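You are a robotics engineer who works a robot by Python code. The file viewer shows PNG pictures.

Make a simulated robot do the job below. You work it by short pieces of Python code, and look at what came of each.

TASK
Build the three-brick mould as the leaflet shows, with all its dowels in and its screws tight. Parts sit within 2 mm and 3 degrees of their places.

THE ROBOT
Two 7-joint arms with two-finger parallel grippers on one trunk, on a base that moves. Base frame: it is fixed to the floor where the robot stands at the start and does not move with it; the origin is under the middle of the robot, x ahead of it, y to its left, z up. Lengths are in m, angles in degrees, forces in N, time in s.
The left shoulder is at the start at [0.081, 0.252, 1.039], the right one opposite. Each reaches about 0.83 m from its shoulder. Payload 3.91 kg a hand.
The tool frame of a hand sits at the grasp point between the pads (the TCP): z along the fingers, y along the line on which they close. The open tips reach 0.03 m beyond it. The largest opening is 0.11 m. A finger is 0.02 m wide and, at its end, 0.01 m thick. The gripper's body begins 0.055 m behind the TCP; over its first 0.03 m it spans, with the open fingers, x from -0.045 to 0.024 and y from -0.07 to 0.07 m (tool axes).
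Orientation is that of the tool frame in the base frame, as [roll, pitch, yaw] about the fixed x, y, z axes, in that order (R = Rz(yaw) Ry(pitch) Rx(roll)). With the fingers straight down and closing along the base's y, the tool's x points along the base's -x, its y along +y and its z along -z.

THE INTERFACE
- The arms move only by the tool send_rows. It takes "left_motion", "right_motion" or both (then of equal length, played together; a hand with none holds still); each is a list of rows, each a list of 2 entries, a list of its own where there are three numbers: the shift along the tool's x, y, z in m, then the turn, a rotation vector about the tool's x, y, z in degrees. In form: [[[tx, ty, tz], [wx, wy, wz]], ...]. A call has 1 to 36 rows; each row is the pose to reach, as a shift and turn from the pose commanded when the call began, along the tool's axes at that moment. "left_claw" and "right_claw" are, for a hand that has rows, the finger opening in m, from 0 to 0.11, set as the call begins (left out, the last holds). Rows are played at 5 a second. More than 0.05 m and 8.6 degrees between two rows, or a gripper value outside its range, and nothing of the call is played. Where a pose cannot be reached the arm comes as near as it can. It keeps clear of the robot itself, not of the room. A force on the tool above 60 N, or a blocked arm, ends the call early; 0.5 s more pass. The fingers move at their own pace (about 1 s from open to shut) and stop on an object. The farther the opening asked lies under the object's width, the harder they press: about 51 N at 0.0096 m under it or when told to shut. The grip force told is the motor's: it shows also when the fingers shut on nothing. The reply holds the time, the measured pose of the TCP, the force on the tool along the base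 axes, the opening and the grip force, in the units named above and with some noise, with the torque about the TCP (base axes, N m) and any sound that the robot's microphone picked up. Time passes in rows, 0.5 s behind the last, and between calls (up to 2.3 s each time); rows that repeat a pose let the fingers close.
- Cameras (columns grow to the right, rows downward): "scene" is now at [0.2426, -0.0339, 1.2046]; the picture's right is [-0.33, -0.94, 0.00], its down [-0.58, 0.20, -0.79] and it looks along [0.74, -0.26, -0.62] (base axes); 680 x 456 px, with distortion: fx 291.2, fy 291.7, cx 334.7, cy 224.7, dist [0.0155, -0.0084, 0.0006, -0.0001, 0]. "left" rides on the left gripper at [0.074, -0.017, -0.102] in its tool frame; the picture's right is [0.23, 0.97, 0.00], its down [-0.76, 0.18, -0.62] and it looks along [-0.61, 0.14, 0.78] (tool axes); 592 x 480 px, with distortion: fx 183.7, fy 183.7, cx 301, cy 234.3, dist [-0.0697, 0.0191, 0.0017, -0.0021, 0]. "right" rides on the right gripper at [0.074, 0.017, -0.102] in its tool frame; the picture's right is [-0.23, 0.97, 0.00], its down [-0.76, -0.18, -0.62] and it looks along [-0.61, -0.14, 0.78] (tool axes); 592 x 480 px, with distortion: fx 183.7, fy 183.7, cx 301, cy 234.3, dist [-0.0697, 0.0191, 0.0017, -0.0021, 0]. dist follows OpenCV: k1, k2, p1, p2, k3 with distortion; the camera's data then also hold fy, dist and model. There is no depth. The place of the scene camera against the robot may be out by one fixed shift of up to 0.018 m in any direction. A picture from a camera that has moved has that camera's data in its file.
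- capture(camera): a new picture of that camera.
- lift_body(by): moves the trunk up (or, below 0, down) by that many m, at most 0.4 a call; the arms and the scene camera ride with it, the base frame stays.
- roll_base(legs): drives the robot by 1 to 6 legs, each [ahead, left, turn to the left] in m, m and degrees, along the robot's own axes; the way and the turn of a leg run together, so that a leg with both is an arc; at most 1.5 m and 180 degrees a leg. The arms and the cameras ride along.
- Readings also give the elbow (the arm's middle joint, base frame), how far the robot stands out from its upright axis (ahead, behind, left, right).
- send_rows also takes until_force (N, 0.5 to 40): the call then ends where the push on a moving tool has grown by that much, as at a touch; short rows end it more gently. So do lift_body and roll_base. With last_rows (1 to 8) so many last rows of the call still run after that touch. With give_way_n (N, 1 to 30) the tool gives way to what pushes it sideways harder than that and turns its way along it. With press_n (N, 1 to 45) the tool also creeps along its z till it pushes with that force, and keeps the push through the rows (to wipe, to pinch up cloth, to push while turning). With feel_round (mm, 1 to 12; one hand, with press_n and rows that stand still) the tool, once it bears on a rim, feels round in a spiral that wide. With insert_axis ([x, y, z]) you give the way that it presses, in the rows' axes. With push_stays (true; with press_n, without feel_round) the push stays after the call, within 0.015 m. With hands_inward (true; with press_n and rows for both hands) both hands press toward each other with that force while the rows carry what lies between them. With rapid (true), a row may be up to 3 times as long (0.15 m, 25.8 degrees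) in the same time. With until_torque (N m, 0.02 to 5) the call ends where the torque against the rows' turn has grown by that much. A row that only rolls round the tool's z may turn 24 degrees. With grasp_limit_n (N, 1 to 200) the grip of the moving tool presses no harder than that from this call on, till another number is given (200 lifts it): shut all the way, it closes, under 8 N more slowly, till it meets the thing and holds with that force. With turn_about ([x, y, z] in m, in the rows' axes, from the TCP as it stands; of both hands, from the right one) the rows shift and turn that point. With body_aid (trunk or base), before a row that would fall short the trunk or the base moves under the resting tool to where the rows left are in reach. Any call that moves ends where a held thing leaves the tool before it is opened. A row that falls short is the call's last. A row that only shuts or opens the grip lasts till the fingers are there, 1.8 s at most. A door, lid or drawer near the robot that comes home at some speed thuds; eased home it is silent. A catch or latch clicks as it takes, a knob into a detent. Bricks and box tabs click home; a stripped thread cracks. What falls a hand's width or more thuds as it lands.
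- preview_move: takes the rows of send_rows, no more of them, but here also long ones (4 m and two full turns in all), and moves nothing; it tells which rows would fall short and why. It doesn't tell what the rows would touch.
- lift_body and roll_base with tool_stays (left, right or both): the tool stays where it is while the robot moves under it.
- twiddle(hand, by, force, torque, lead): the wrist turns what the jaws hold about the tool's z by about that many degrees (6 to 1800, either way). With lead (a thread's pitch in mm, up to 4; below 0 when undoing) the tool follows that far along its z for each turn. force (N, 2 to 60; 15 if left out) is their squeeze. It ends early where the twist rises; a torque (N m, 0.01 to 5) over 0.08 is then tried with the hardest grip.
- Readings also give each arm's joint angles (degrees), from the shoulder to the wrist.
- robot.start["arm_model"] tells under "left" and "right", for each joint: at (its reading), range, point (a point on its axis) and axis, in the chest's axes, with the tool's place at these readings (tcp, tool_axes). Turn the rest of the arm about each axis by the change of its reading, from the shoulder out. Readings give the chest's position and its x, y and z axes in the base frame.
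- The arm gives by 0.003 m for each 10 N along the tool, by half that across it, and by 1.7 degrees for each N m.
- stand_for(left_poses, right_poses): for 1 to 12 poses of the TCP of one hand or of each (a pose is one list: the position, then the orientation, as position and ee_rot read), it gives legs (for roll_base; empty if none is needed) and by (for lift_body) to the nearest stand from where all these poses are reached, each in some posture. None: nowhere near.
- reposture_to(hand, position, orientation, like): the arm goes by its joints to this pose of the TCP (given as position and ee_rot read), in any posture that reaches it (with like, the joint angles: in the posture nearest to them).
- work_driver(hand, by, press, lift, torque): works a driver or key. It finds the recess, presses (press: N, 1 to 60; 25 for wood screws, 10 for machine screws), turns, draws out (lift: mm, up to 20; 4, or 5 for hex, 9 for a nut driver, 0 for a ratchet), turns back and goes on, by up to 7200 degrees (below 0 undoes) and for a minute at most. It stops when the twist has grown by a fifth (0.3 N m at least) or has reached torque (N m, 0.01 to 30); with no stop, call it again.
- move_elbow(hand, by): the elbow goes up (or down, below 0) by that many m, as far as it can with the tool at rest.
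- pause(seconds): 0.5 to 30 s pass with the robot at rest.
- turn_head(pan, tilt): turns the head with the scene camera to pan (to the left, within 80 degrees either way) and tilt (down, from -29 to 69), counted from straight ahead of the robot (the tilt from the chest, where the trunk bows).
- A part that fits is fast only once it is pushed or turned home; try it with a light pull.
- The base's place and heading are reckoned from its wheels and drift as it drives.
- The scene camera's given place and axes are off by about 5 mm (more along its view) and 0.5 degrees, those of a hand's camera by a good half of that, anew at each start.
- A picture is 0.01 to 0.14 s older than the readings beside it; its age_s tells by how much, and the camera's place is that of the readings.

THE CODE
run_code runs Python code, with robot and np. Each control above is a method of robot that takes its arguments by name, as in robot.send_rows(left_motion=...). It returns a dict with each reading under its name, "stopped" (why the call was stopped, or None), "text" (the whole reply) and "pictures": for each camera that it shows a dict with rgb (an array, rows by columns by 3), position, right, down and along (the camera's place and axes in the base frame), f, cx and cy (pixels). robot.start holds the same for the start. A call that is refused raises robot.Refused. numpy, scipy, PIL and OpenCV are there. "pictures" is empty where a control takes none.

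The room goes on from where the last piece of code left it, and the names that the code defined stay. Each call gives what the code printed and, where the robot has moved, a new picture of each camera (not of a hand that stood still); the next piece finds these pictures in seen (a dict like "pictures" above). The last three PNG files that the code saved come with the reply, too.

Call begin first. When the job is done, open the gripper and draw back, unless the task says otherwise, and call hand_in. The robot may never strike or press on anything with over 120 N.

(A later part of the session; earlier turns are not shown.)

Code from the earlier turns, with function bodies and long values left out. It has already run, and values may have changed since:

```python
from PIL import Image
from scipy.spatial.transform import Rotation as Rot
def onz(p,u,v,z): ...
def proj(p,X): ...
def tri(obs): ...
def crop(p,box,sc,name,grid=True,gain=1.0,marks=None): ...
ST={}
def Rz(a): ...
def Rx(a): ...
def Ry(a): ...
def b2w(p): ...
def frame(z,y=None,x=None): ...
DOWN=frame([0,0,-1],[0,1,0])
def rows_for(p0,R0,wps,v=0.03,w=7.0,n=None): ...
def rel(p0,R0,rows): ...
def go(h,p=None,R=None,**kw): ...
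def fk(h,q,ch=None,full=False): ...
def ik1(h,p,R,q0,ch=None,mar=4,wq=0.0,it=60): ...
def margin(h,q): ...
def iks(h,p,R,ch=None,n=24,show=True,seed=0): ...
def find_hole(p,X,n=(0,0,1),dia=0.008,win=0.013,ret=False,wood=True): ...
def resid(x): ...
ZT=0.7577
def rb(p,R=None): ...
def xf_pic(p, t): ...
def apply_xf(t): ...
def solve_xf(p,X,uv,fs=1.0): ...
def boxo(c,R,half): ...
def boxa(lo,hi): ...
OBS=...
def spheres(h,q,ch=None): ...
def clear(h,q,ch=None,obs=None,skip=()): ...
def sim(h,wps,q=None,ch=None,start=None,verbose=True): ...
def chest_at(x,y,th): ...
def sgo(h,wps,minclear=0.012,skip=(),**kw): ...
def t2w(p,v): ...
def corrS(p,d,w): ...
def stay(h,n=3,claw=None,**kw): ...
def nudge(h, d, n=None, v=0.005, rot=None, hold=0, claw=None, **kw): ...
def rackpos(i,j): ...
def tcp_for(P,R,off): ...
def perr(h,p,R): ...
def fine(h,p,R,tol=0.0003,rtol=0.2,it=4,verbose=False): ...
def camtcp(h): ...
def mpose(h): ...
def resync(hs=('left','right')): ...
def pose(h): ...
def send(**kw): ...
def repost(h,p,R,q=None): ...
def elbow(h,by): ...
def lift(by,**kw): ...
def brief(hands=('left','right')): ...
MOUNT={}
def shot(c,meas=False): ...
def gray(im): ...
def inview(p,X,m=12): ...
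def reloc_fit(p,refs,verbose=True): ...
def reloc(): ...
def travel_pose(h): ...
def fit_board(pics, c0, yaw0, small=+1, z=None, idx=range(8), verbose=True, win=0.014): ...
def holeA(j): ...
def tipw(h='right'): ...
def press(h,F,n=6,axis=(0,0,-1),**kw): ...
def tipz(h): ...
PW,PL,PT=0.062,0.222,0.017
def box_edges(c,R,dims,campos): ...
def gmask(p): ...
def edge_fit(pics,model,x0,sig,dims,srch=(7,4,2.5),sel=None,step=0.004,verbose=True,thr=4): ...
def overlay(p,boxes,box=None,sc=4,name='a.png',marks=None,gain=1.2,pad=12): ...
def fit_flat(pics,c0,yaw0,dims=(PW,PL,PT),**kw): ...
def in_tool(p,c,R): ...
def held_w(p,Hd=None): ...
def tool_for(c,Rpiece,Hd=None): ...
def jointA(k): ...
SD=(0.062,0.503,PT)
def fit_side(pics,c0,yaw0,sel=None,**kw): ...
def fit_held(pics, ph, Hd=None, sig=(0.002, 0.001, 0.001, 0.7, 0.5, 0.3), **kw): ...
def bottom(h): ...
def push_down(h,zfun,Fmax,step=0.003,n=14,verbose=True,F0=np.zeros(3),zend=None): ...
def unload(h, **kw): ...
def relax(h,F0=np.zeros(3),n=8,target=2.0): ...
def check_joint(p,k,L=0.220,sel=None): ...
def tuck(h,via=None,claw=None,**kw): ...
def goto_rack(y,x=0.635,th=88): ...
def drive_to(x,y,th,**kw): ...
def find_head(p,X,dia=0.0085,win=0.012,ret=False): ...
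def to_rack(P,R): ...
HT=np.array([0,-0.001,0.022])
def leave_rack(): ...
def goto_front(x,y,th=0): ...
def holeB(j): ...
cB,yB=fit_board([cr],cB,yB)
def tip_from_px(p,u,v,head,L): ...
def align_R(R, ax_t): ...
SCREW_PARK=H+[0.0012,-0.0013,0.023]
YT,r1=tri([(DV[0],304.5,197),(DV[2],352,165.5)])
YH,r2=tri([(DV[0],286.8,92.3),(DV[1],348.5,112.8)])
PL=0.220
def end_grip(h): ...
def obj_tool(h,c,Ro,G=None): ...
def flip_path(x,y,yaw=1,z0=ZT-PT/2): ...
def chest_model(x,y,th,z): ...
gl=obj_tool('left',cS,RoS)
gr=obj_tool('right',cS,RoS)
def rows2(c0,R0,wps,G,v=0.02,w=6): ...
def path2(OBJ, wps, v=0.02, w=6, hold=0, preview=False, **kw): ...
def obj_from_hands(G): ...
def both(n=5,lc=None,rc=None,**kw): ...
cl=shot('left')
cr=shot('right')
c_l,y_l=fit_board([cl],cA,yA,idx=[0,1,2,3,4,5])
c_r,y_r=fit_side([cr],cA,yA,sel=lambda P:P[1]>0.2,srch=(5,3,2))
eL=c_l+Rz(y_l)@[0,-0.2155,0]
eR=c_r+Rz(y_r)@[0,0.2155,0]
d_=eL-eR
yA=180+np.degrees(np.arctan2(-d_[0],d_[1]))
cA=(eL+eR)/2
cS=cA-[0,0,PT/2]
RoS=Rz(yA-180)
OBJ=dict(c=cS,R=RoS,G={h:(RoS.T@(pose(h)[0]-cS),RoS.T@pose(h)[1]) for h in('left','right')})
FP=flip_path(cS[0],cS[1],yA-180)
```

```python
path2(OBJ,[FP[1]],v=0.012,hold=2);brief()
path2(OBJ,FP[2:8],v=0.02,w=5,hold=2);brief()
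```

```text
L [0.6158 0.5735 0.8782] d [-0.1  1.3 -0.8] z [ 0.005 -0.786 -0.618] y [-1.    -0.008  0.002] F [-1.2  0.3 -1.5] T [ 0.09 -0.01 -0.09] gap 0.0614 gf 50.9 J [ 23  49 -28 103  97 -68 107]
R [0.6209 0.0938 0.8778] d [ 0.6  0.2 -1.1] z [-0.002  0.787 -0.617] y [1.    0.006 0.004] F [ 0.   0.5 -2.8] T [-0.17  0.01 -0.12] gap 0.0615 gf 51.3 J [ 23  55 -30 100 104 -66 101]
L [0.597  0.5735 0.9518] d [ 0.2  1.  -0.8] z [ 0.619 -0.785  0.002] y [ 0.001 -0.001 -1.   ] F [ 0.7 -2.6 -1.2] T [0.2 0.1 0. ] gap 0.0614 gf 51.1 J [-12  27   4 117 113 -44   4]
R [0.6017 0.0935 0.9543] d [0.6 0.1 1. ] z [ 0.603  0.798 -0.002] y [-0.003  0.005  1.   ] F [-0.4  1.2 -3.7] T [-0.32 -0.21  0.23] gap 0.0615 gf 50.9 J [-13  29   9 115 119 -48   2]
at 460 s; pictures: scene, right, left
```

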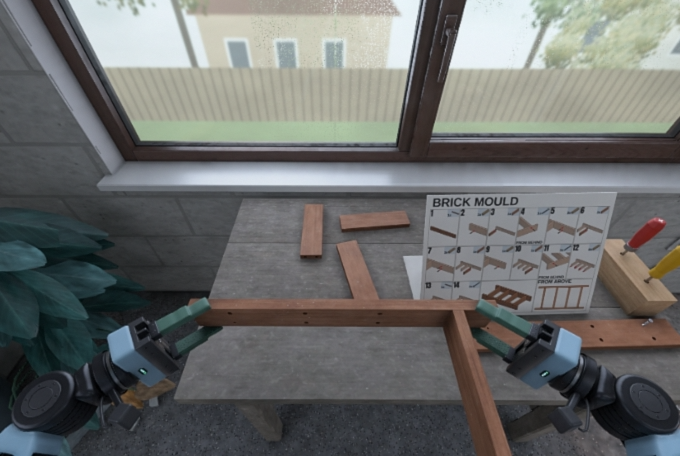

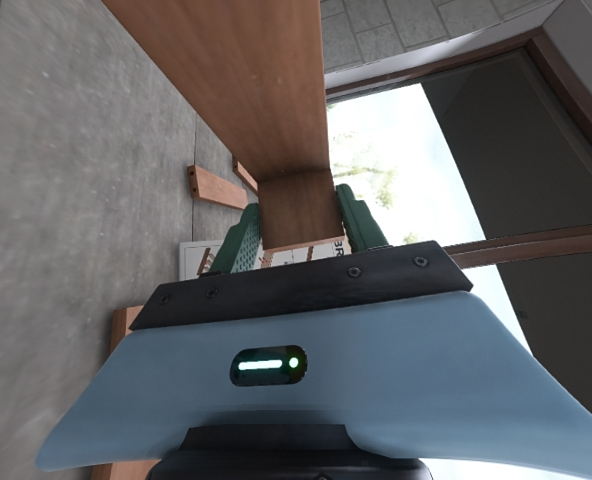

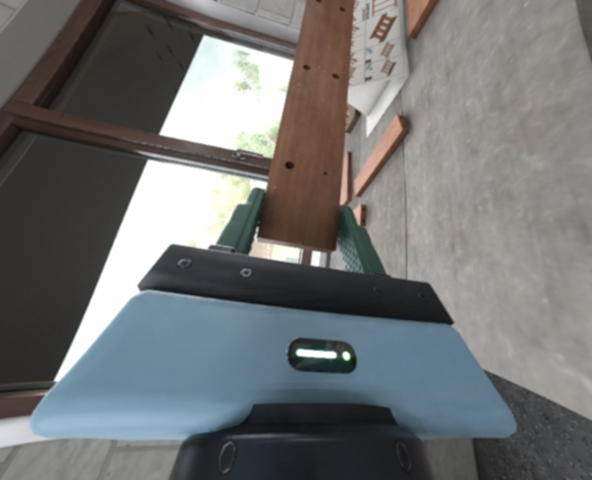

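```python
path2(OBJ,FP[8:-1],v=0.02,w=5,hold=2);brief();print(b2w(ST['left_elbow']),b2w(ST['right_elbow']))
del OBS['E1']
for bx_,by_ in((0.22,0.0),(0.22,-0.05)):
    ch=chest_model(bx_,by_,0,1.25);print(bx_,by_)
    for X in([0.616,-0.19,1.16],[0.795,-0.418,0.905],[0.795,-0.418,1.0],[0.616,-0.19,1.03]):
        print(X);iks('right',X,DOWN,ch=ch,n=10)
```

```text
L [0.6156 0.5727 0.9799] d [-0.4  0.1 -0. ] z [ 0.009 -0.786  0.618] y [ 1.     0.011 -0.001] F [-0.1  0.1 -2.7] T [ 0.32 -0.21  0.  ] gap 0.0614 gf 50.9 J [  16    6   12   79  134 -104  -85]
R [0.6193 0.0942 0.9815] d [-0.8  0.4  0.6] z [-0.006  0.785  0.62 ] y [-1.    -0.011  0.004] F [-1.   0.9 -2.1] T [-0.04  0.21  0.31] gap 0.0615 gf 51.3 J [  17    9   16   76  135 -107  -83]
[0.3195 0.6468 0.9197] [0.331  0.0347 0.9217]
0.22 0.0
[0.616, -0.19, 1.16]
[ 122.   45.  -97.  115.  -73.   91. -111.] mar 24 elbow [ 0.48 -0.47  1.33] wrist [ 0.62 -0.19  1.35]
[120.  45. -95. 115. 106. -92.  69.] mar 23 elbow [ 0.48 -0.47  1.33] wrist [ 0.62 -0.19  1.35]
[-40. 140.  60. 115. 116. -77.  63.] mar 7 elbow [ 0.46 -0.45  1.41] wrist [ 0.62 -0.19  1.35]
[0.795, -0.418, 0.905]
[ 77.  40. -69.  52.  73. -82.  10.] mar 33 elbow [ 0.49 -0.44  1.14] wrist [ 0.79 -0.42  1.09]
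[ 71.  -5.  56.  52. -48. -94. -37.] mar 18 elbow [ 0.54 -0.25  1.1 ] wrist [ 0.79 -0.42  1.09]
[ 81.  -9.  80.  52. -71. -83. -43.] mar 14 elbow [ 0.55 -0.23  1.14] wrist [ 0.79 -0.42  1.09]
[  87.   41.  -94.   53.  -90.   74. -168.] mar 4 elbow [ 0.5  -0.45  1.18] wrist [ 0.79 -0.42  1.1 ]
[0.795, -0.418, 1.0]
[ 91.  45. -83.  60.  84. -87.  15.] mar 28 elbow [ 0.49 -0.47  1.21] wrist [ 0.79 -0.42  1.19]
[ 95. -12.  89.  60. -85. -86. -48.] mar 11 elbow [ 0.57 -0.21  1.21] wrist [ 0.79 -0.42  1.19]
[  97.   45.  -93.   60.  -90.   83. -165.] mar 7 elbow [ 0.49 -0.47  1.23] wrist [ 0.8  -0.42  1.19]
[0.616, -0.19, 1.03]
[ 104.   46.  -98.  117.  -91.   84. -108.] mar 27 elbow [ 0.49 -0.47  1.26] wrist [ 0.62 -0.19  1.22]
[101.  46. -95. 117.  88. -85.  71.] mar 27 elbow [ 0.49 -0.47  1.25] wrist [ 0.62 -0.19  1.22]
[-52. 142.  51. 117. 101. -62.  70.] mar 5 elbow [ 0.49 -0.44  1.36] wrist [ 0.62 -0.19  1.22]
[ -51.  143.   50.  117.  -78.   61. -111.] mar 4 elbow [ 0.49 -0.43  1.36] wrist [ 0.62 -0.19  1.22]
0.22 -0.05
[0.616, -0.19, 1.16]
[ 122.   37.  -97.  112.  -72.   89. -106.] mar 26 elbow [ 0.5  -0.48  1.35] wrist [ 0.62 -0.19  1.35]
[120.  37. -95. 112. 107. -91.  75.] mar 24 elbow [ 0.51 -0.48  1.34] wrist [ 0.62 -0.19  1.35]
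[-60. 143.  86. 112. 107. -91.  75.] mar 4 elbow [ 0.51 -0.48  1.34] wrist [ 0.62 -0.19  1.35]
[0.795, -0.418, 0.905]
[ 78.  38. -73.  58.  73. -82.  18.] mar 33 elbow [ 0.5  -0.49  1.14] wrist [ 0.79 -0.42  1.09]
[ 66.  -8.  44.  58. -39. -99. -31.] mar 15 elbow [ 0.52 -0.28  1.07] wrist [ 0.79 -0.42  1.09]
[  87.   39.  -93.   58.  -93.   75. -160.] mar 12 elbow [ 0.51 -0.49  1.18] wrist [ 0.8  -0.42  1.09]
[ 86. -16.  92.  58. -81. -78. -43.] mar 7 elbow [ 0.55 -0.24  1.16] wrist [ 0.79 -0.42  1.09]
[0.795, -0.418, 1.0]
[ 92.  43. -85.  65.  85. -87.  22.] mar 28 elbow [ 0.5  -0.51  1.21] wrist [ 0.79 -0.42  1.19]
[  97.   43.  -94.   65.  -90.   83. -158.] mar 14 elbow [ 0.5  -0.51  1.23] wrist [ 0.8  -0.42  1.19]
[ 90. -19.  80.  65. -78. -91. -45.] mar 4 elbow [ 0.56 -0.22  1.19] wrist [ 0.79 -0.42  1.19]
[100. -19. 100.  65. -94. -80. -46.] mar 4 elbow [ 0.56 -0.22  1.24] wrist [ 0.79 -0.42  1.19]
[0.616, -0.19, 1.03]
[ 105.   37. -100.  115.  -90.   82. -103.] mar 29 elbow [ 0.52 -0.48  1.26] wrist [ 0.62 -0.19  1.22]
[102.  38. -97. 115.  89. -84.  77.] mar 29 elbow [ 0.52 -0.48  1.25] wrist [ 0.62 -0.19  1.22]
at 465 s; pictures: scene, right, left
```

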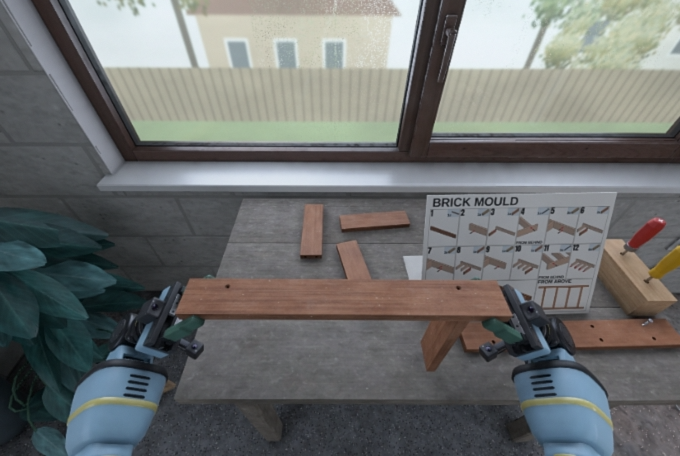

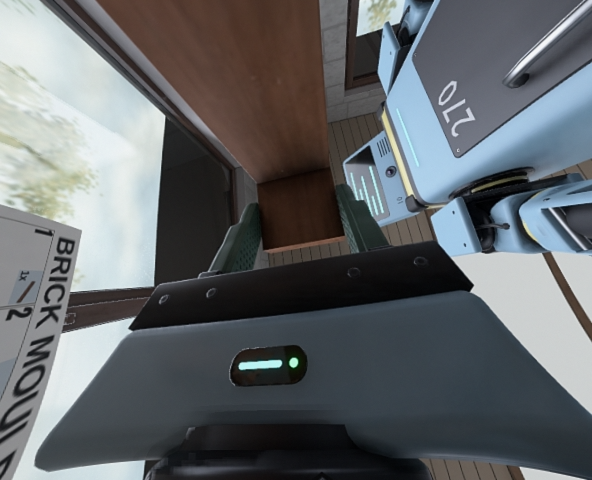

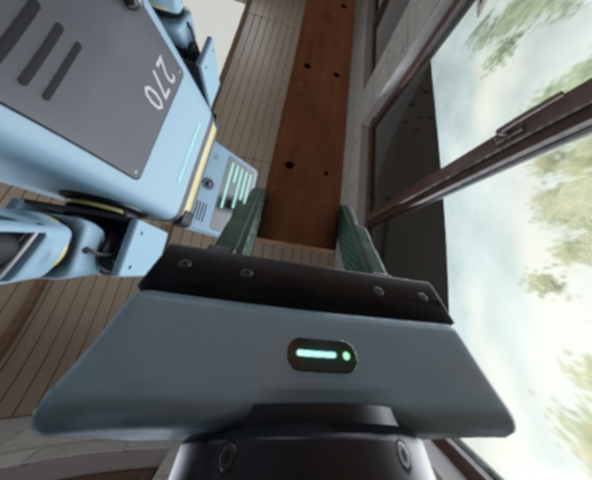

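```python
def reobj(OBJ): OBJ['c'],OBJ['R']=obj_from_hands(OBJ['G'])
goto_front(0.235,0.01);reobj(OBJ);print(OBJ['c'],np.degrees(Rot.from_matrix(OBJ['R']@Ry(180)).as_rotvec()))
RPI=Rz(1)@Ry(180)
path2(OBJ,[([0.603,0.0,0.985],RPI)],v=0.01,hold=2);brief()
r=path2(OBJ,[([0.603,0.0,0.962],RPI)],v=0.003,until_force=4);both(3);brief();print(OBJ['c'],np.degrees(Rot.from_matrix(OBJ['R']@RPI.T).as_rotvec()))
```

```text
reloc shift [-0.4 -5.2] rot 0.00 inl 11 / 11 med 0.11
at [0.2282 0.0085 0.4353]
[ 0.6019 -0.0097  0.9997] [0.0491 0.1864 0.4068]
L [0.5993 0.2397 0.9653] d [-0.3  1.  -0.2] z [ 0.014 -0.784  0.621] y [ 1.     0.015 -0.003] F [ 0.8  0.2 -1.9] T [ 0.2  -0.27  0.04] gap 0.0614 gf 51.0 J [  17    7   13   75  134 -106  -88]
R [ 0.6065 -0.2387  0.966 ] d [ 0.2 -0.1  0.2] z [-0.011  0.786  0.618] y [-1.    -0.018  0.005] F [ 0.2  0.4 -4.2] T [-0.08  0.3   0.3 ] gap 0.0615 gf 50.8 J [  18    8   15   73  134 -109  -86]
  >> stopped in row 8 (right hand): the force on the tool changed by as much as was asked; the commanded pose now lies on the row's line, as far along as the tool got
L [0.5995 0.2395 0.9474] d [ 0.  -0.1  0. ] z [ 0.015 -0.784  0.621] y [ 1.     0.017 -0.003] F [ 0.9  1.  -2. ] T [ 0.21 -0.29  0.02] gap 0.0614 gf 51.1 J [  18    7   13   71  133 -108  -90]
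R [ 0.6067 -0.239   0.9495] d [ 0.  -0.1  0.1] z [-0.013  0.785  0.62 ] y [-1.    -0.02   0.004] F [-0.3 -0.6 -3. ] T [-0.02  0.26  0.35] gap 0.0615 gf 51.5 J [  19    9   14   68  133 -111  -89]
[0.6032 0.0004 0.9677] [-0.054   0.2164  0.0459]
at 473 s; pictures: scene, right, left
```

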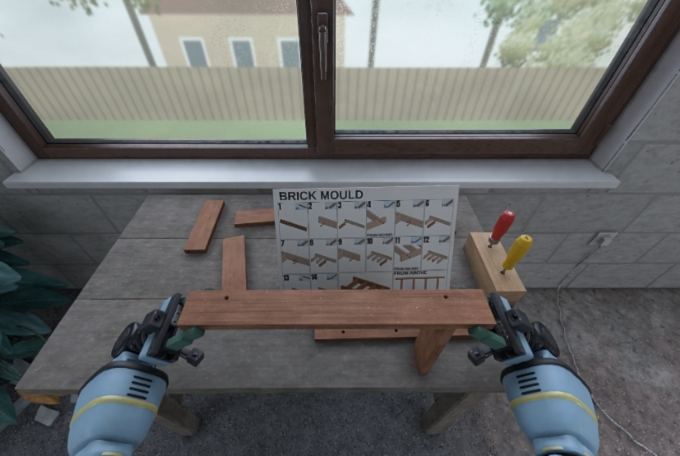

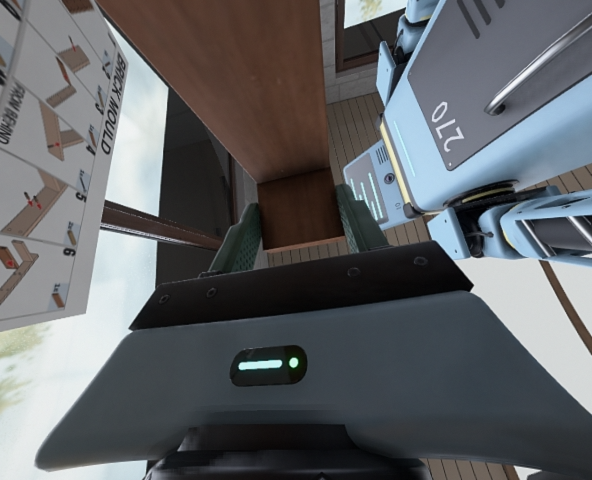

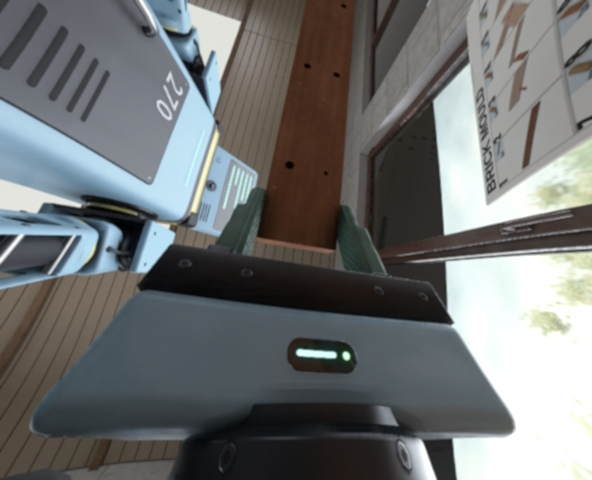

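```python
nudge('right',[0,0,-0.0007],n=1,hold=1)
stay('right',4,claw=0.09);brief()
PI_c=OBJ['c'].copy();GR_right=pose('right')
def set_pi_obs(c,Ro,ks):
    for k in list(OBS):
        if k.startswith('P_'):del OBS[k]
    OBS['P_side']=boxo(c,Ro,np.array(SD)/2)
    for k in ks:OBS['P_%d'%k]=boxo(c+Ro@[0,[-0.186,-0.062,0.062,0.186][k],PT/2+PL/2],Ro,[PW/2,PT/2,PL/2])
set_pi_obs(PI_c,RPI,[0]);OBS['B']=boxo(cB-[0,0,PT/2],Rz(yB),np.array(SD)/2);OBS['scr']=boxo(SCREW_PARK-[0,0,0.01],np.eye(3),[0.005,0.005,0.011])
p,R=pose('right');go('right',p+[0,-0.075,0.005],R,v=0.012)
sgo('right',[([0.60,-0.34,0.98],Rz(90)@Ry(-90)@DOWN),([0.60,-0.33,1.03],Rz(90)@Ry(-40)@DOWN)]);brief();print(b2w(ST['right_elbow']))
elbow('right',0.2);brief('right');print(b2w(ST['right_elbow']))
```

```text
L [0.5997 0.2396 0.9475] d [0.2 0.1 0.1] z [ 0.014 -0.784  0.621] y [ 1.     0.016 -0.002] F [ 0.4  0.6 -2.5] T [ 0.29 -0.14  0.18] gap 0.0614 gf 51.1 J [  18    7   13   71  133 -108  -90]
R [ 0.6062 -0.2403  0.947 ] d [-0.5 -1.4 -1.7] z [-0.011  0.785  0.62 ] y [-1.    -0.018  0.004] F [ 0.3 -0.3 -1.1] T [ 0.05 -0.04  0.01] gap 0.0896 gf 0.0 J [  19   10   13   68  134 -110  -90]
L [0.5999 0.2392 0.9476] d [ 0.5 -0.4  0.2] z [ 0.014 -0.784  0.621] y [ 1.     0.015 -0.003] F [ 0.3  1.  -1.9] T [ 0.31 -0.17  0.14] gap 0.0614 gf 51.6 J [  18    7   13   71  133 -108  -90]
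R [ 0.6012 -0.3306  1.0286] d [ 0.8 -0.4 -1. ] z [ 0.007  0.64  -0.768] y [-1.     0.004 -0.005] F [0.3 0.2 0.5] T [-0.    0.01  0.  ] gap 0.0896 gf 0.1 J [ 22  58   0 112 100 -94 -61]
[ 0.3196 -0.5254  1.0747]
  >> right hand out of reach, approached as far as the arm can: row 1
R [ 0.6014 -0.3305  1.0281] d [0. 0. 0.] z [ 0.004  0.641 -0.767] y [-1.     0.001 -0.004] F [ 0.6  0.7 -0.2] T [-0.    0.01  0.01] gap 0.0896 gf 0.1 J [ 114   83 -116  111  126  -61  -76]
[ 0.3258 -0.5697  1.2479]
at 483 s; pictures: scene, right
```

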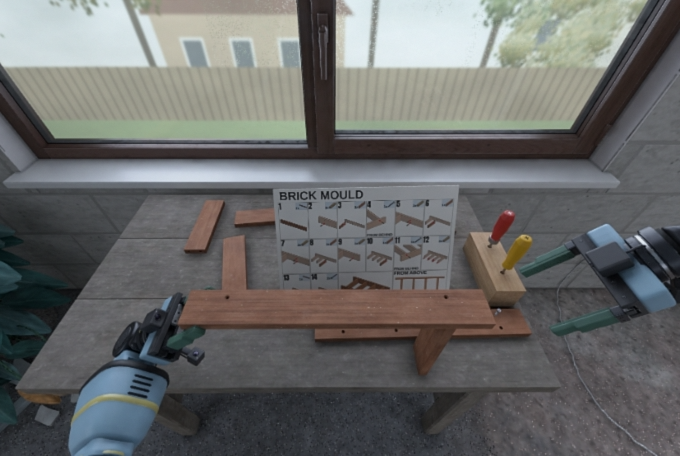

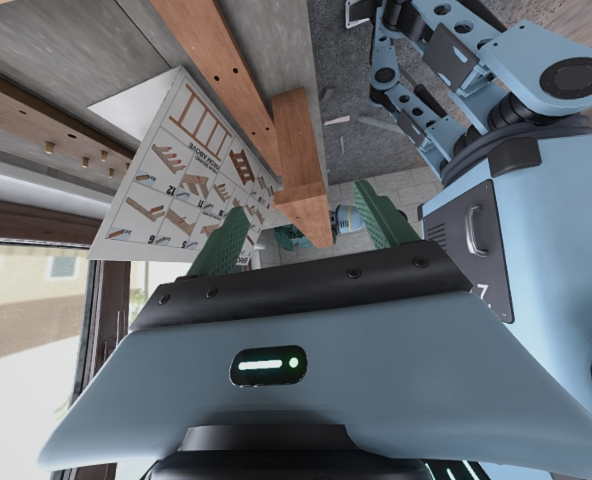

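```python
ZS=PI_c[2]+PT/2;H=PI_c+RPI@[-0.016,-0.186,0];H[2]=ZS;print(H)
sgo('right',[([0.63,-0.25,1.05],Rz(40)@Ry(-10)@DOWN),([0.66,-0.2,1.03],DOWN)],claw=0.03,hold=1)
c1=shot('right');f1=find_hole(c1,H,dia=0.006,win=0.014);print(f1['P'],f1['d']);H=f1['P']
pc=H+[0,0,0.075]-DOWN@MOUNT['right'][0]
sgo('right',[([pc[0],pc[1],1.03],DOWN),(pc,DOWN)],hold=2,minclear=0.005)
c2=shot('right');f2=find_hole(c2,H,dia=0.006,win=0.010);print(f2['P'],f2['d'],tri([(c1,*f1['uv']),(c2,*f2['uv'])]))
acc=np.mean([shot('right')['rgb'].astype(float) for i in range(6)],0)
u,v=f2['uv'].astype(int);g=np.clip((acc/255)**0.5*255,0,255)
crop(g,(u-25,v-25,u+25,v+25),14,'a.png')
```

```text
[ 0.6224 -0.1853  0.9762]
[ 0.623  -0.1856  0.9762] 0.0072708256682033
[ 0.6217 -0.1845  0.9762] 0.006529016768069542 (array([ 0.6217, -0.185 ,  0.9825]), [array([ 0.5 , -0.01]), array([-1.28,  0.03])])
at 488 s; pictures: scene, right, a.png
```

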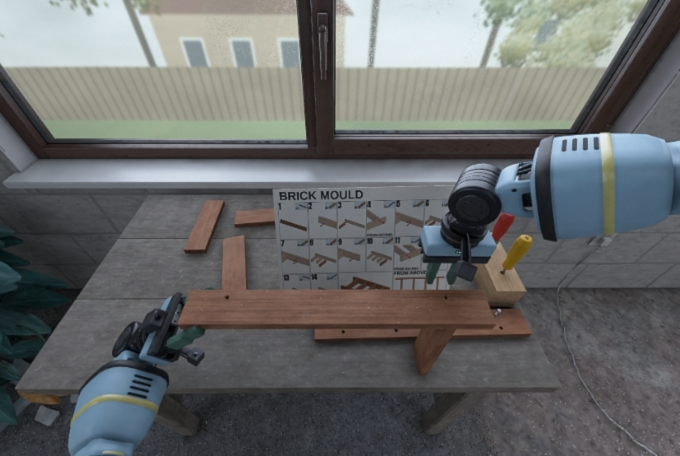

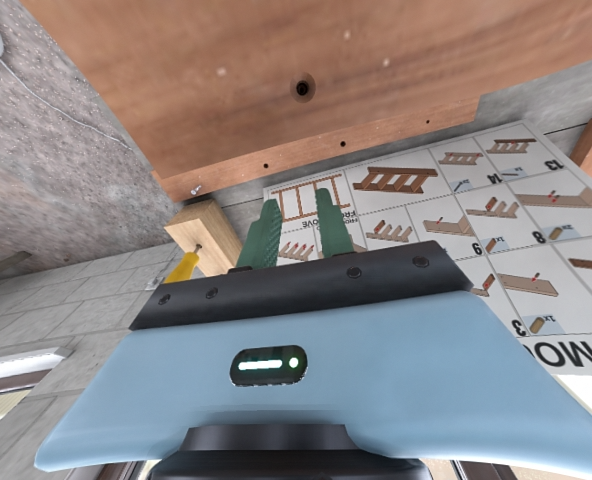

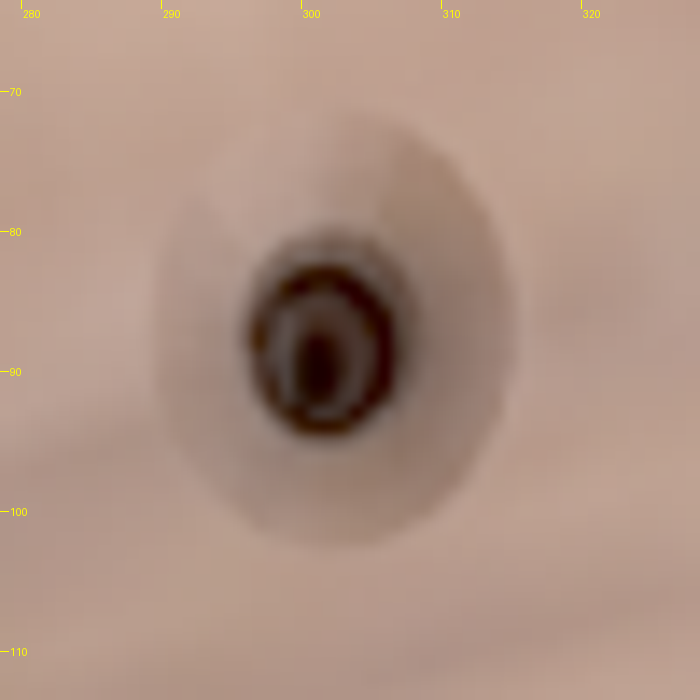

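```python
HS=np.array([0.6217,-0.1848,ZS]);HS[:2]=onz(c2,302.2,87,ZS)[:2];print(HS)
sgo('right',[([pc[0],pc[1],1.04],DOWN),([0.70,-0.39,1.03],DOWN),([0.72,-0.39,0.87],DOWN)],hold=1,minclear=0.005,skip=('scr',))
v1=shot('right');h1=find_head(v1,SCREW_PARK);print(h1)
del OBS['scr']
sgo('right',[(tcp_for(h1['P']+[0,0,0.022],DOWN,HT),DOWN)],hold=1,minclear=0.0,claw=0.022,v=0.015)
v3=shot('right');h3=find_head(v3,h1['P'],win=0.008);print(h3);brief('right')
u,w=h3['uv'].astype(int);crop(v3,(u-25,w-30,u+25,w+20),9,'a.png',marks=[h3['uv']])
```

```text
[ 0.6209 -0.1852  0.9762]
{'P': array([ 0.7068, -0.3861,  0.7807]), 'uv': array([299.458, 164.899]), 'd': np.float64(0.009125232392968391)}
{'P': array([ 0.7068, -0.3861,  0.7807]), 'uv': array([297.2447, 196.8126]), 'd': np.float64(0.006837642582255611)}
R [ 0.7059 -0.3838  0.8259] d [-0.6  0.9  0.8] z [ 0.002  0.002 -1.   ] y [-0.002  1.     0.002] F [ 0.4 -0.8  0.2] T [ 0.01  0.   -0.02] gap 0.0218 gf 0.1 J [  95   50 -123   81   92  -52   31]
at 493 s; pictures: scene, right, a.png
```

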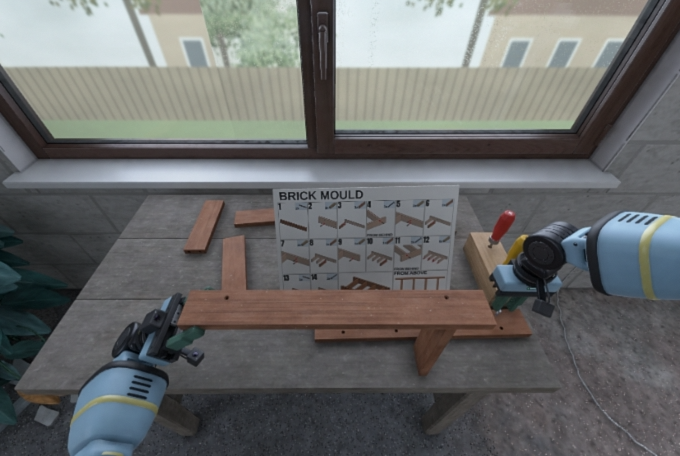

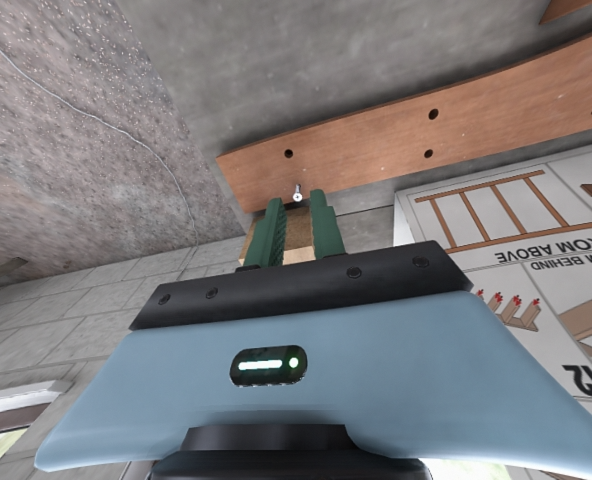

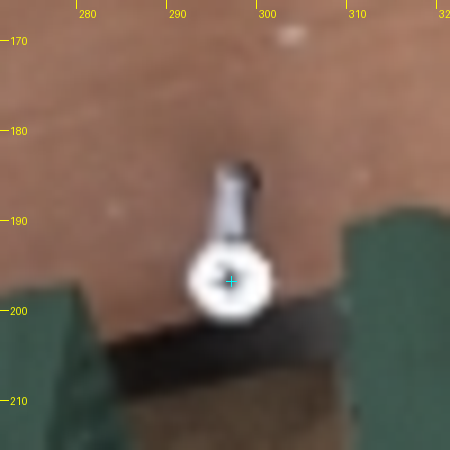

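```python
go('right',tcp_for(h3['P'],DOWN,HT),DOWN,v=0.005,until_force=5)
stay('right',5,claw=0.0);nudge('right',[0,0,0.03],v=0.004,until_force=6);brief('right')
tip=HT+[0,0,0.04]
sgo('right',[([0.69,-0.39,0.9],DOWN),([0.68,-0.39,1.07],DOWN),([HS[0],HS[1]-0.02,1.075],DOWN),(tcp_for(HS+[0,0,0.022],DOWN,tip),DOWN)],hold=1,minclear=0.003)
cr=shot('right');brief()
crop(cr,(275,160,325,220),12,'a.png',marks=proj(cr,[HS,t2w(cr,tip),t2w(cr,HT)]))
```

```text
R [ 0.7071 -0.3849  0.8316] d [ 0.4  0.1 -1.1] z [ 0.002  0.002 -1.   ] y [-0.002  1.     0.002] F [ 0.2 -0.2 -0.1] T [0.01 0.   0.03] gap 0.0063 gf 51.2 J [  96   51 -122   82   92  -54   31]
L [0.6003 0.2399 0.9481] d [0.8 0.3 0.7] z [ 0.014 -0.784  0.621] y [ 1.     0.016 -0.002] F [-0.4  1.1 -1.4] T [ 0.19 -0.03  0.02] gap 0.0614 gf 50.8 J [  18    8   12   71  133 -108  -90]
R [ 0.6213 -0.1843  1.0609] d [ 0.3 -0.1  0.5] z [ 0.002  0.002 -1.   ] y [-0.002  1.     0.002] F [ 0.6 -0.2 -1.2] T [ 0.    0.   -0.01] gap 0.0063 gf 51.2 J [ 122   45 -113  120   99  -76   71]
at 503 s; pictures: scene, right, a.png
```

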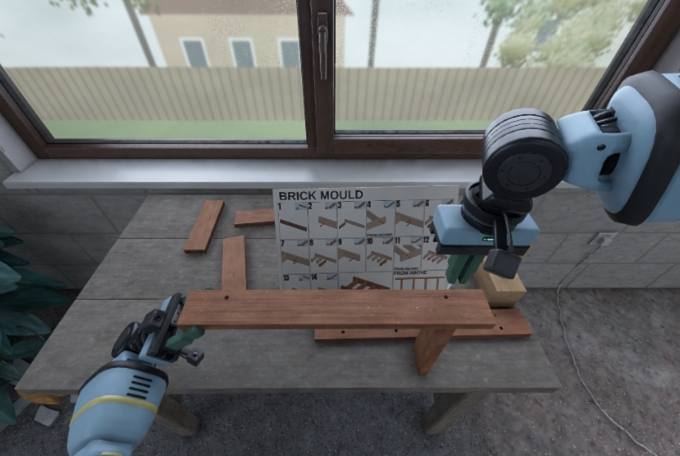

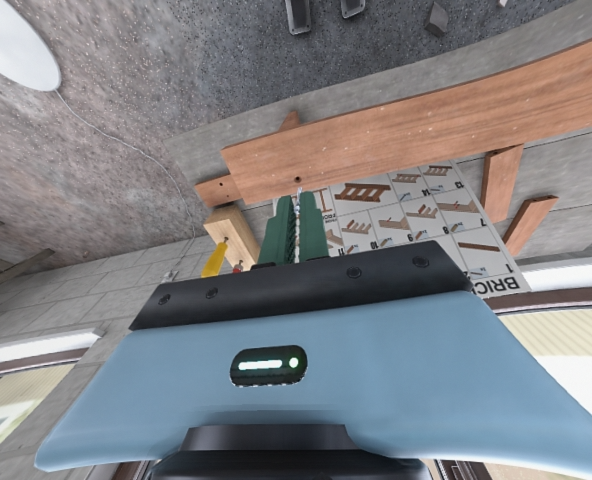

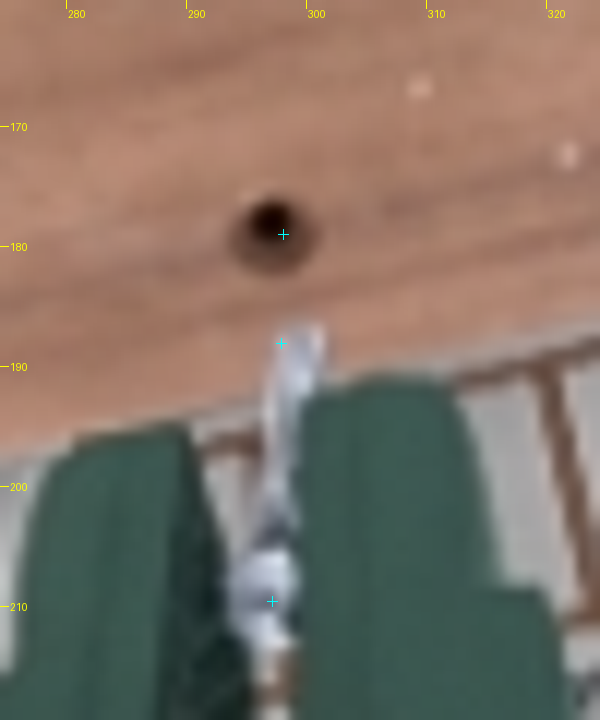

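```python
tip=tip_from_px(cr,299.5,187.8,HT,0.040);HS=onz(cr,297.2,178.8,ZS);print(tip,HS)
RI=align_R(DOWN,tip-HT)
go('right',tcp_for(HS+[0,0,0.004],RI,tip),RI,v=0.008,hold=1)
nudge('right',[0,0,-0.028],n=28,until_force=3);print('tip',(tipw()-HS)*1000);brief()
cr=shot('right');crop(cr,(275,170,325,220),10,'a.png')
```

```text
[0.     0.0005 0.062 ] [ 0.6204 -0.186   0.9762]
  >> stopped in row 26 (right hand): the force on the tool changed by as much as was asked; the commanded pose now lies on the row's line, as far along as the tool got
tip [  1.5979   0.1234 -18.6883]
L [0.6005 0.2401 0.9478] d [1.  0.5 0.4] z [ 0.011 -0.783  0.623] y [1.    0.015 0.   ] F [ 1.2  0.5 -0.7] T [ 0.2  -0.03  0.04] gap 0.0614 gf 51.0 J [  18    8   12   70  133 -108  -90]
R [ 0.622  -0.1838  1.0195] d [0. 0. 0.] z [ 0.    -0.042 -0.999] y [-0.001  0.999 -0.042] F [-0.3 -0.6  0.4] T [-0.01  0.02  0.02] gap 0.0062 gf 51.3 J [ 118   42 -117  119   93  -73   74]
at 509 s; pictures: scene, right, a.png
```

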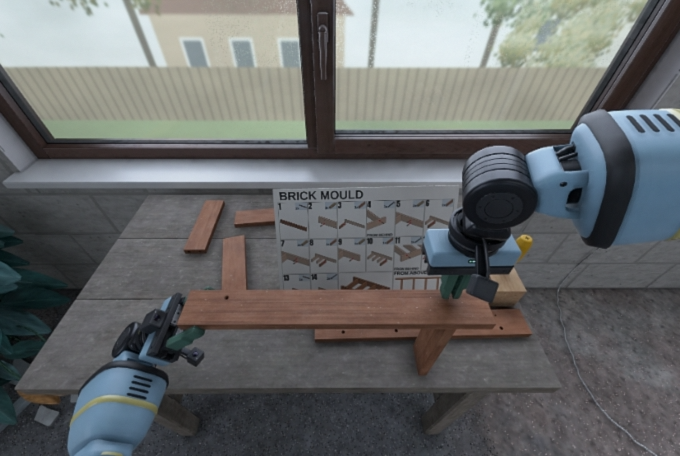

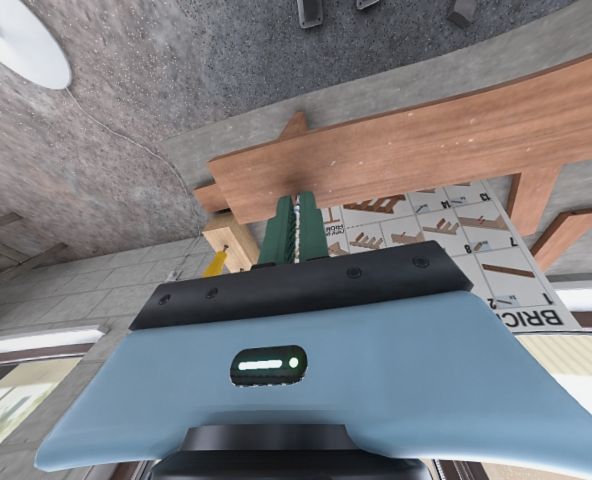

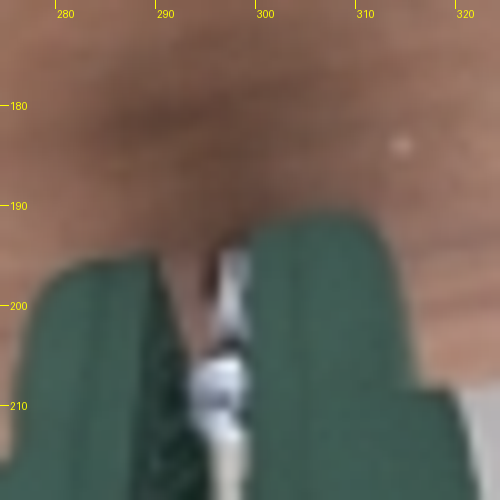

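```python
stay('right',4,claw=0.025);nudge('right',[0,0,0.035],v=0.01)
X=HS+[0,0,0.022]
go('right',[X[0]+0.06,X[1]-0.01,1.06],DOWN,hold=1);v1=shot('right');h1=find_head(v1,X,win=0.009)
go('right',[X[0]-0.002,X[1],1.045],DOWN,hold=1);v3=shot('right');h3=find_head(v3,X,win=0.009)
HD,res_=tri([(v1,*h1['uv']),(v3,*h3['uv'])]);print(h1['P'],h3['P'],HD,res_,HD[2]-ZS)
OBS['scr']=boxo(HD-[0,0,0.01],np.eye(3),[0.005,0.005,0.011])
sgo('right',[([0.65,-0.25,1.08],DOWN),([0.82,-0.43,1.03],DOWN)],claw=0.06,hold=1);d1=shot('right')
sgo('right',[([0.79,-0.418,0.99],DOWN)],hold=1);d2=shot('right')
sgo('right',[([0.79,-0.44,1.0],Rz(70)@DOWN)],hold=1);d3=shot('right');brief('right')
ims=[]
for v in(d1,d2,d3):
    u,w=proj(v,YT)[0].astype(int);ims.append(np.array(crop(v,(u-40,w-70,u+40,w+30),7,'a.png',marks=proj(v,[YT,YH]))))
Image.fromarray(np.hstack(ims)).save('a.png')
```

```text
[ 0.6214 -0.1845  0.9982] [ 0.6209 -0.1854  0.9982] [ 0.6213 -0.185   0.9974] [array([-0.64,  0.03]), array([ 0.55, -0.03])] 0.021196711113087408
R [ 0.79   -0.4417  0.999 ] d [ 0.  -1.2 -0.7] z [-0.002  0.001 -1.   ] y [-0.939  0.345  0.002] F [ 1. -0.  0.] T [ 0.   -0.01  0.  ] gap 0.0601 gf 0.1 J [ 106   50 -111   64  101  -76  -57]
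at 521 s; pictures: scene, right, a.png
```

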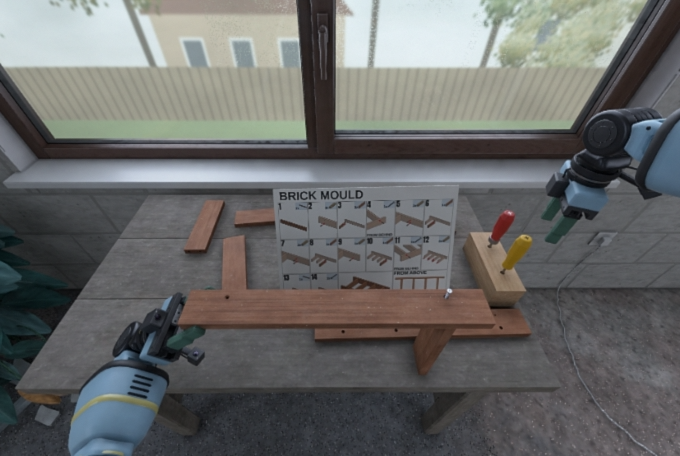

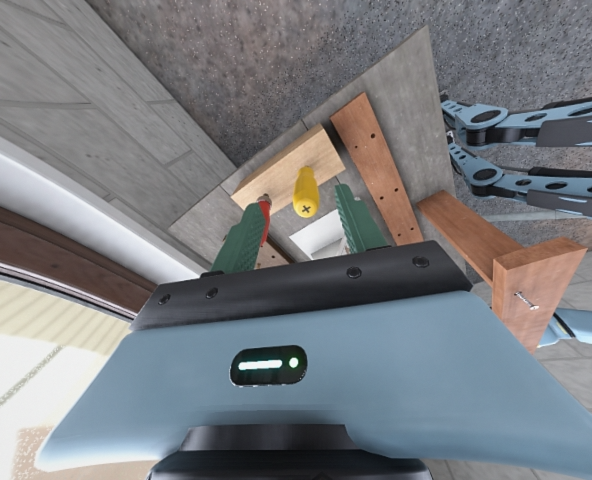

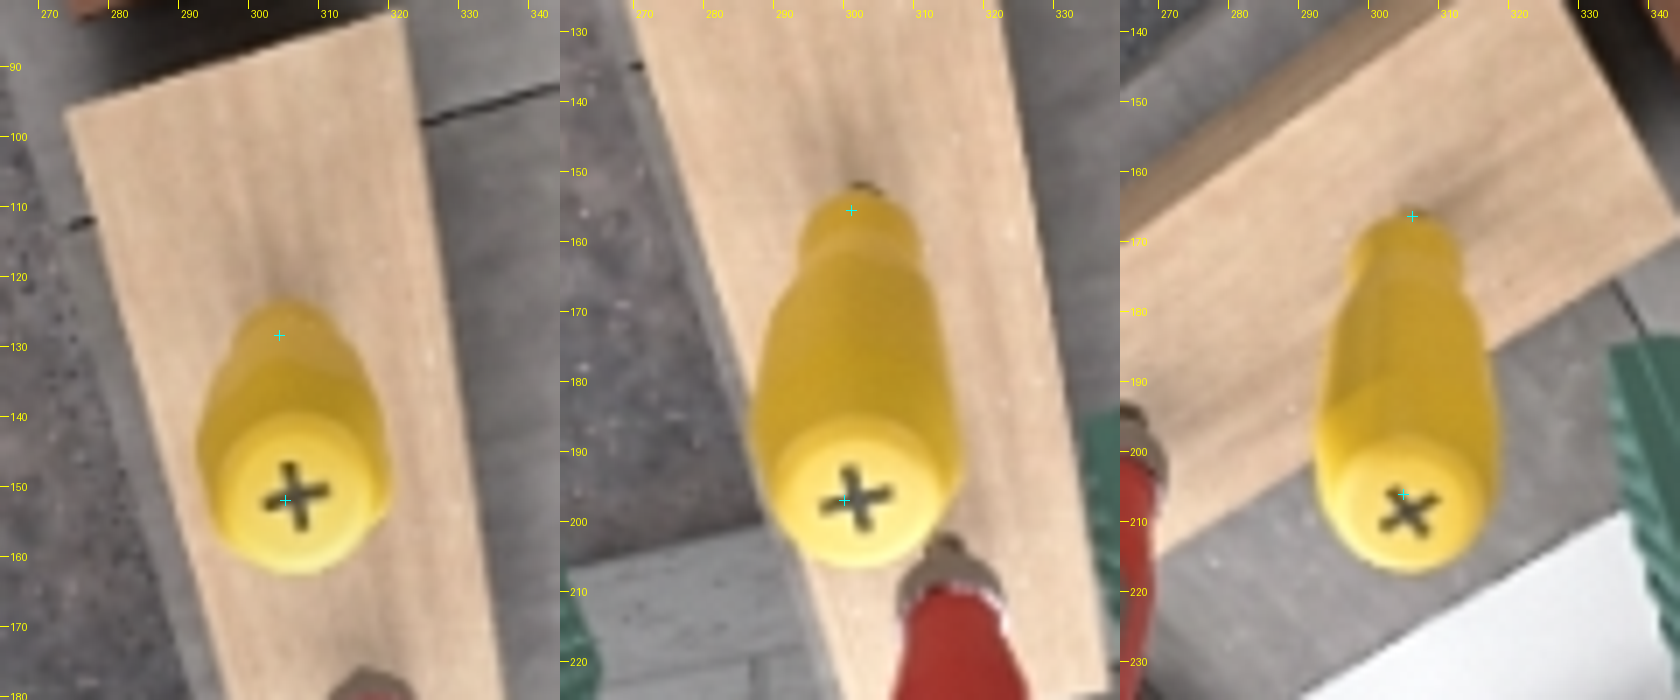

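```python
YT,r1=tri([(d1,306.5,151),(d2,301.5,196.5),(d3,305.8,208.3)]);print(YT,r1)
hb=onz(d2,302,155.7,0.808);print(hb,YH)
axd=(YT-np.array([YH[0],YH[1]+0.001,YH[2]]));axd/=np.linalg.norm(axd);print(axd)
RD=frame(-axd,[-0.015,1,0])
DG=np.array([0,-0.001,-0.042])
sgo('right',[(tcp_for(YT+axd*0.085,RD,DG),RD)],claw=0.055,hold=1)
go('right',tcp_for(YT,RD,DG),RD,v=0.005,until_force=5);brief('right');c0=shot('right')
stay('right',6,claw=0.0);brief('right');DRV_PICK=pose('right')
go('right',DRV_PICK[0]+axd*0.085,RD,v=0.005,until_force=8);brief('right');c1=shot('right')
Image.fromarray(np.hstack([np.array(crop(c_,(255,130,345,265),6,'a.png',marks=proj(c_,t2w(c_,[[0,-0.001,z_] for z_ in(0.065,0.1,0.13,0.15)])))) for c_ in(c0,c1)])).save('a.png')
```

```text
[ 0.7964 -0.4169  0.9355] [array([0.15, 0.39]), array([0.11, 0.42]), array([ 0.56, -0.54])]
[ 0.7935 -0.4155  0.808 ] [ 0.7931 -0.4167  0.8081]
[ 0.0258 -0.0091  0.9996]
R [ 0.7956 -0.416   0.8935] d [ 0.2 -0.4 -0. ] z [-0.028  0.008 -1.   ] y [-0.013  1.     0.009] F [-0.4  0.1  0.5] T [0.01 0.02 0.02] gap 0.0551 gf 0.1 J [  96   42 -114   54  104  -67   10]
R [ 0.7957 -0.416   0.8932] d [ 0.3 -0.3 -0.3] z [-0.028  0.01  -1.   ] y [-0.013  1.     0.01 ] F [-0.7  0.1 -0.5] T [ 0.01  0.03 -0.01] gap 0.0267 gf 50.8 J [  96   42 -114   54  104  -67   10]
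R [ 0.7976 -0.4167  0.9781] d [ 0.  -0.2 -0.3] z [-0.028  0.008 -1.   ] y [-0.013  1.     0.009] F [ 0.3  0.3 -0.4] T [ 0.    0.02 -0.02] gap 0.0267 gf 50.9 J [ 106   46 -114   62  104  -75   13]
at 532 s; pictures: scene, right, a.png
```

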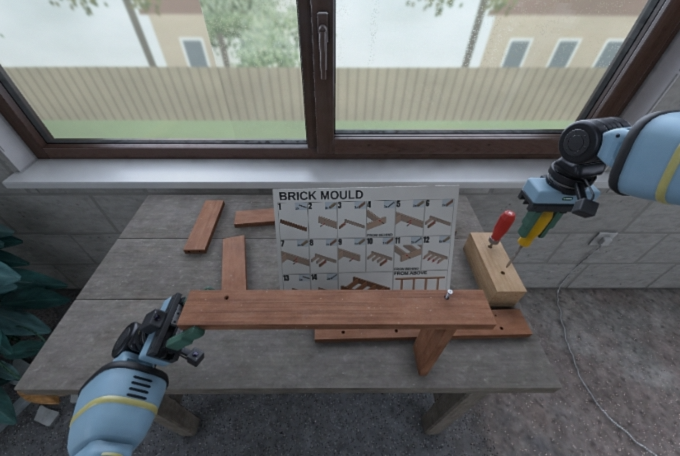

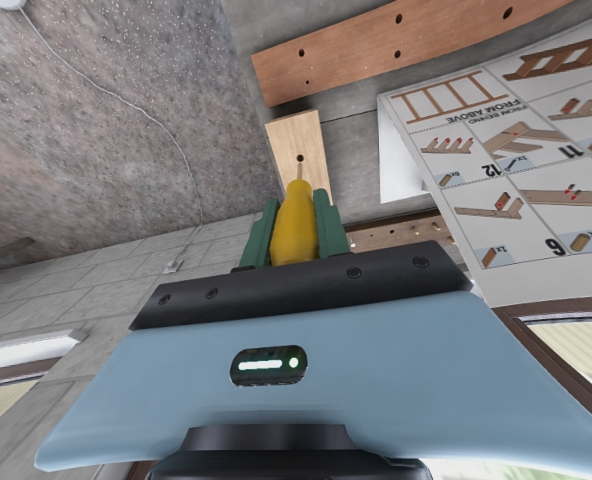

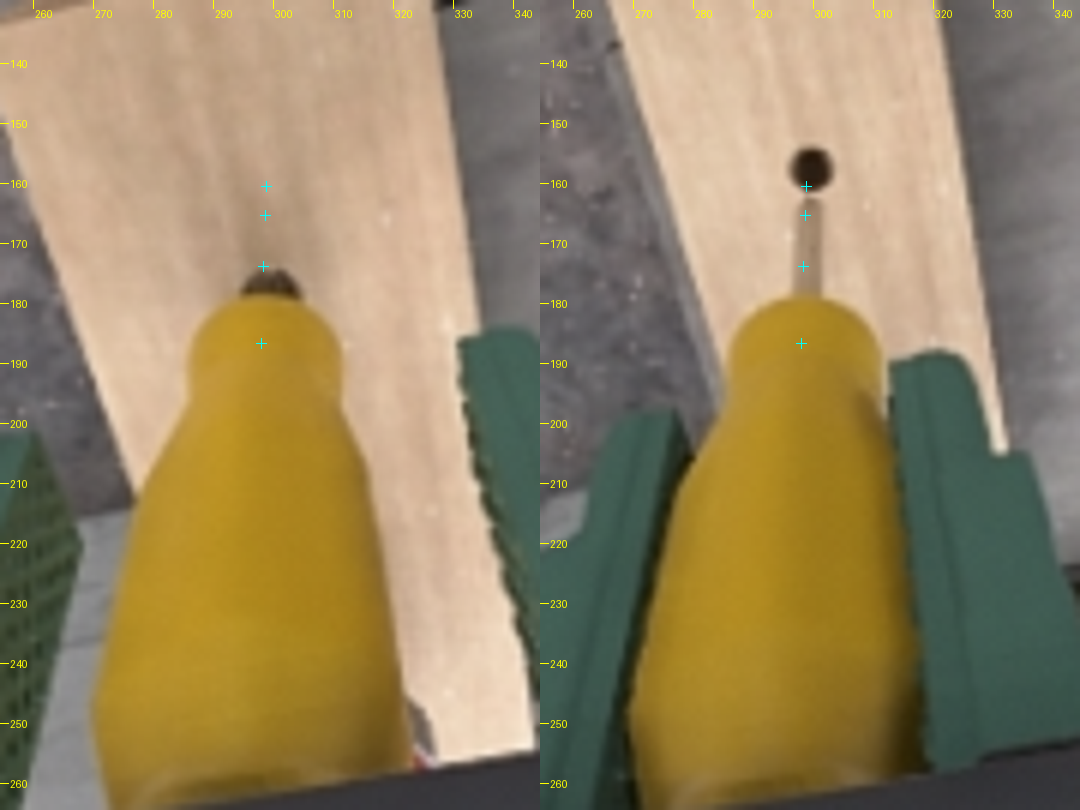

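```python
tip=np.array([0,-0.0003,0.148])
sgo('right',[([0.79,-0.42,1.1],DOWN),([0.72,-0.36,1.2],DOWN),(tcp_for(HD+[0,0,0.03],DOWN,tip),DOWN)],hold=2);brief()
cr=shot('right');sc=shot('scene');mk=t2w(cr,[[0,0,z_] for z_ in(0.13,0.14,0.15)])
u,v=proj(sc,mk[2])[0].astype(int)
a=crop(sc,(u-25,v-30,u+25,v+30),11,'a.png',marks=proj(sc,np.vstack([mk,HD])));b=crop(cr,(275,135,325,195),11,'a.png',marks=proj(cr,np.vstack([mk,HD])))
Image.fromarray(np.hstack([np.array(a),np.array(b)])).save('a.png')
```

```text
L [0.6005 0.2397 0.948 ] d [1.  0.2 0.6] z [ 0.013 -0.782  0.623] y [ 1.     0.016 -0.001] F [ 0.   1.  -1.9] T [0.17 0.06 0.02] gap 0.0614 gf 50.9 J [  18    8   12   69  133 -109  -91]
R [ 0.6202 -0.1854  1.1761] d [-0.8 -0.5  0.5] z [ 0.     0.002 -1.   ] y [0.003 1.    0.002] F [ 0.   0.2 -1. ] T [ 0.01 -0.01  0.  ] gap 0.0267 gf 51.0 J [ 133   45 -107  115  113  -86   67]
at 536 s; pictures: scene, right, a.png
```

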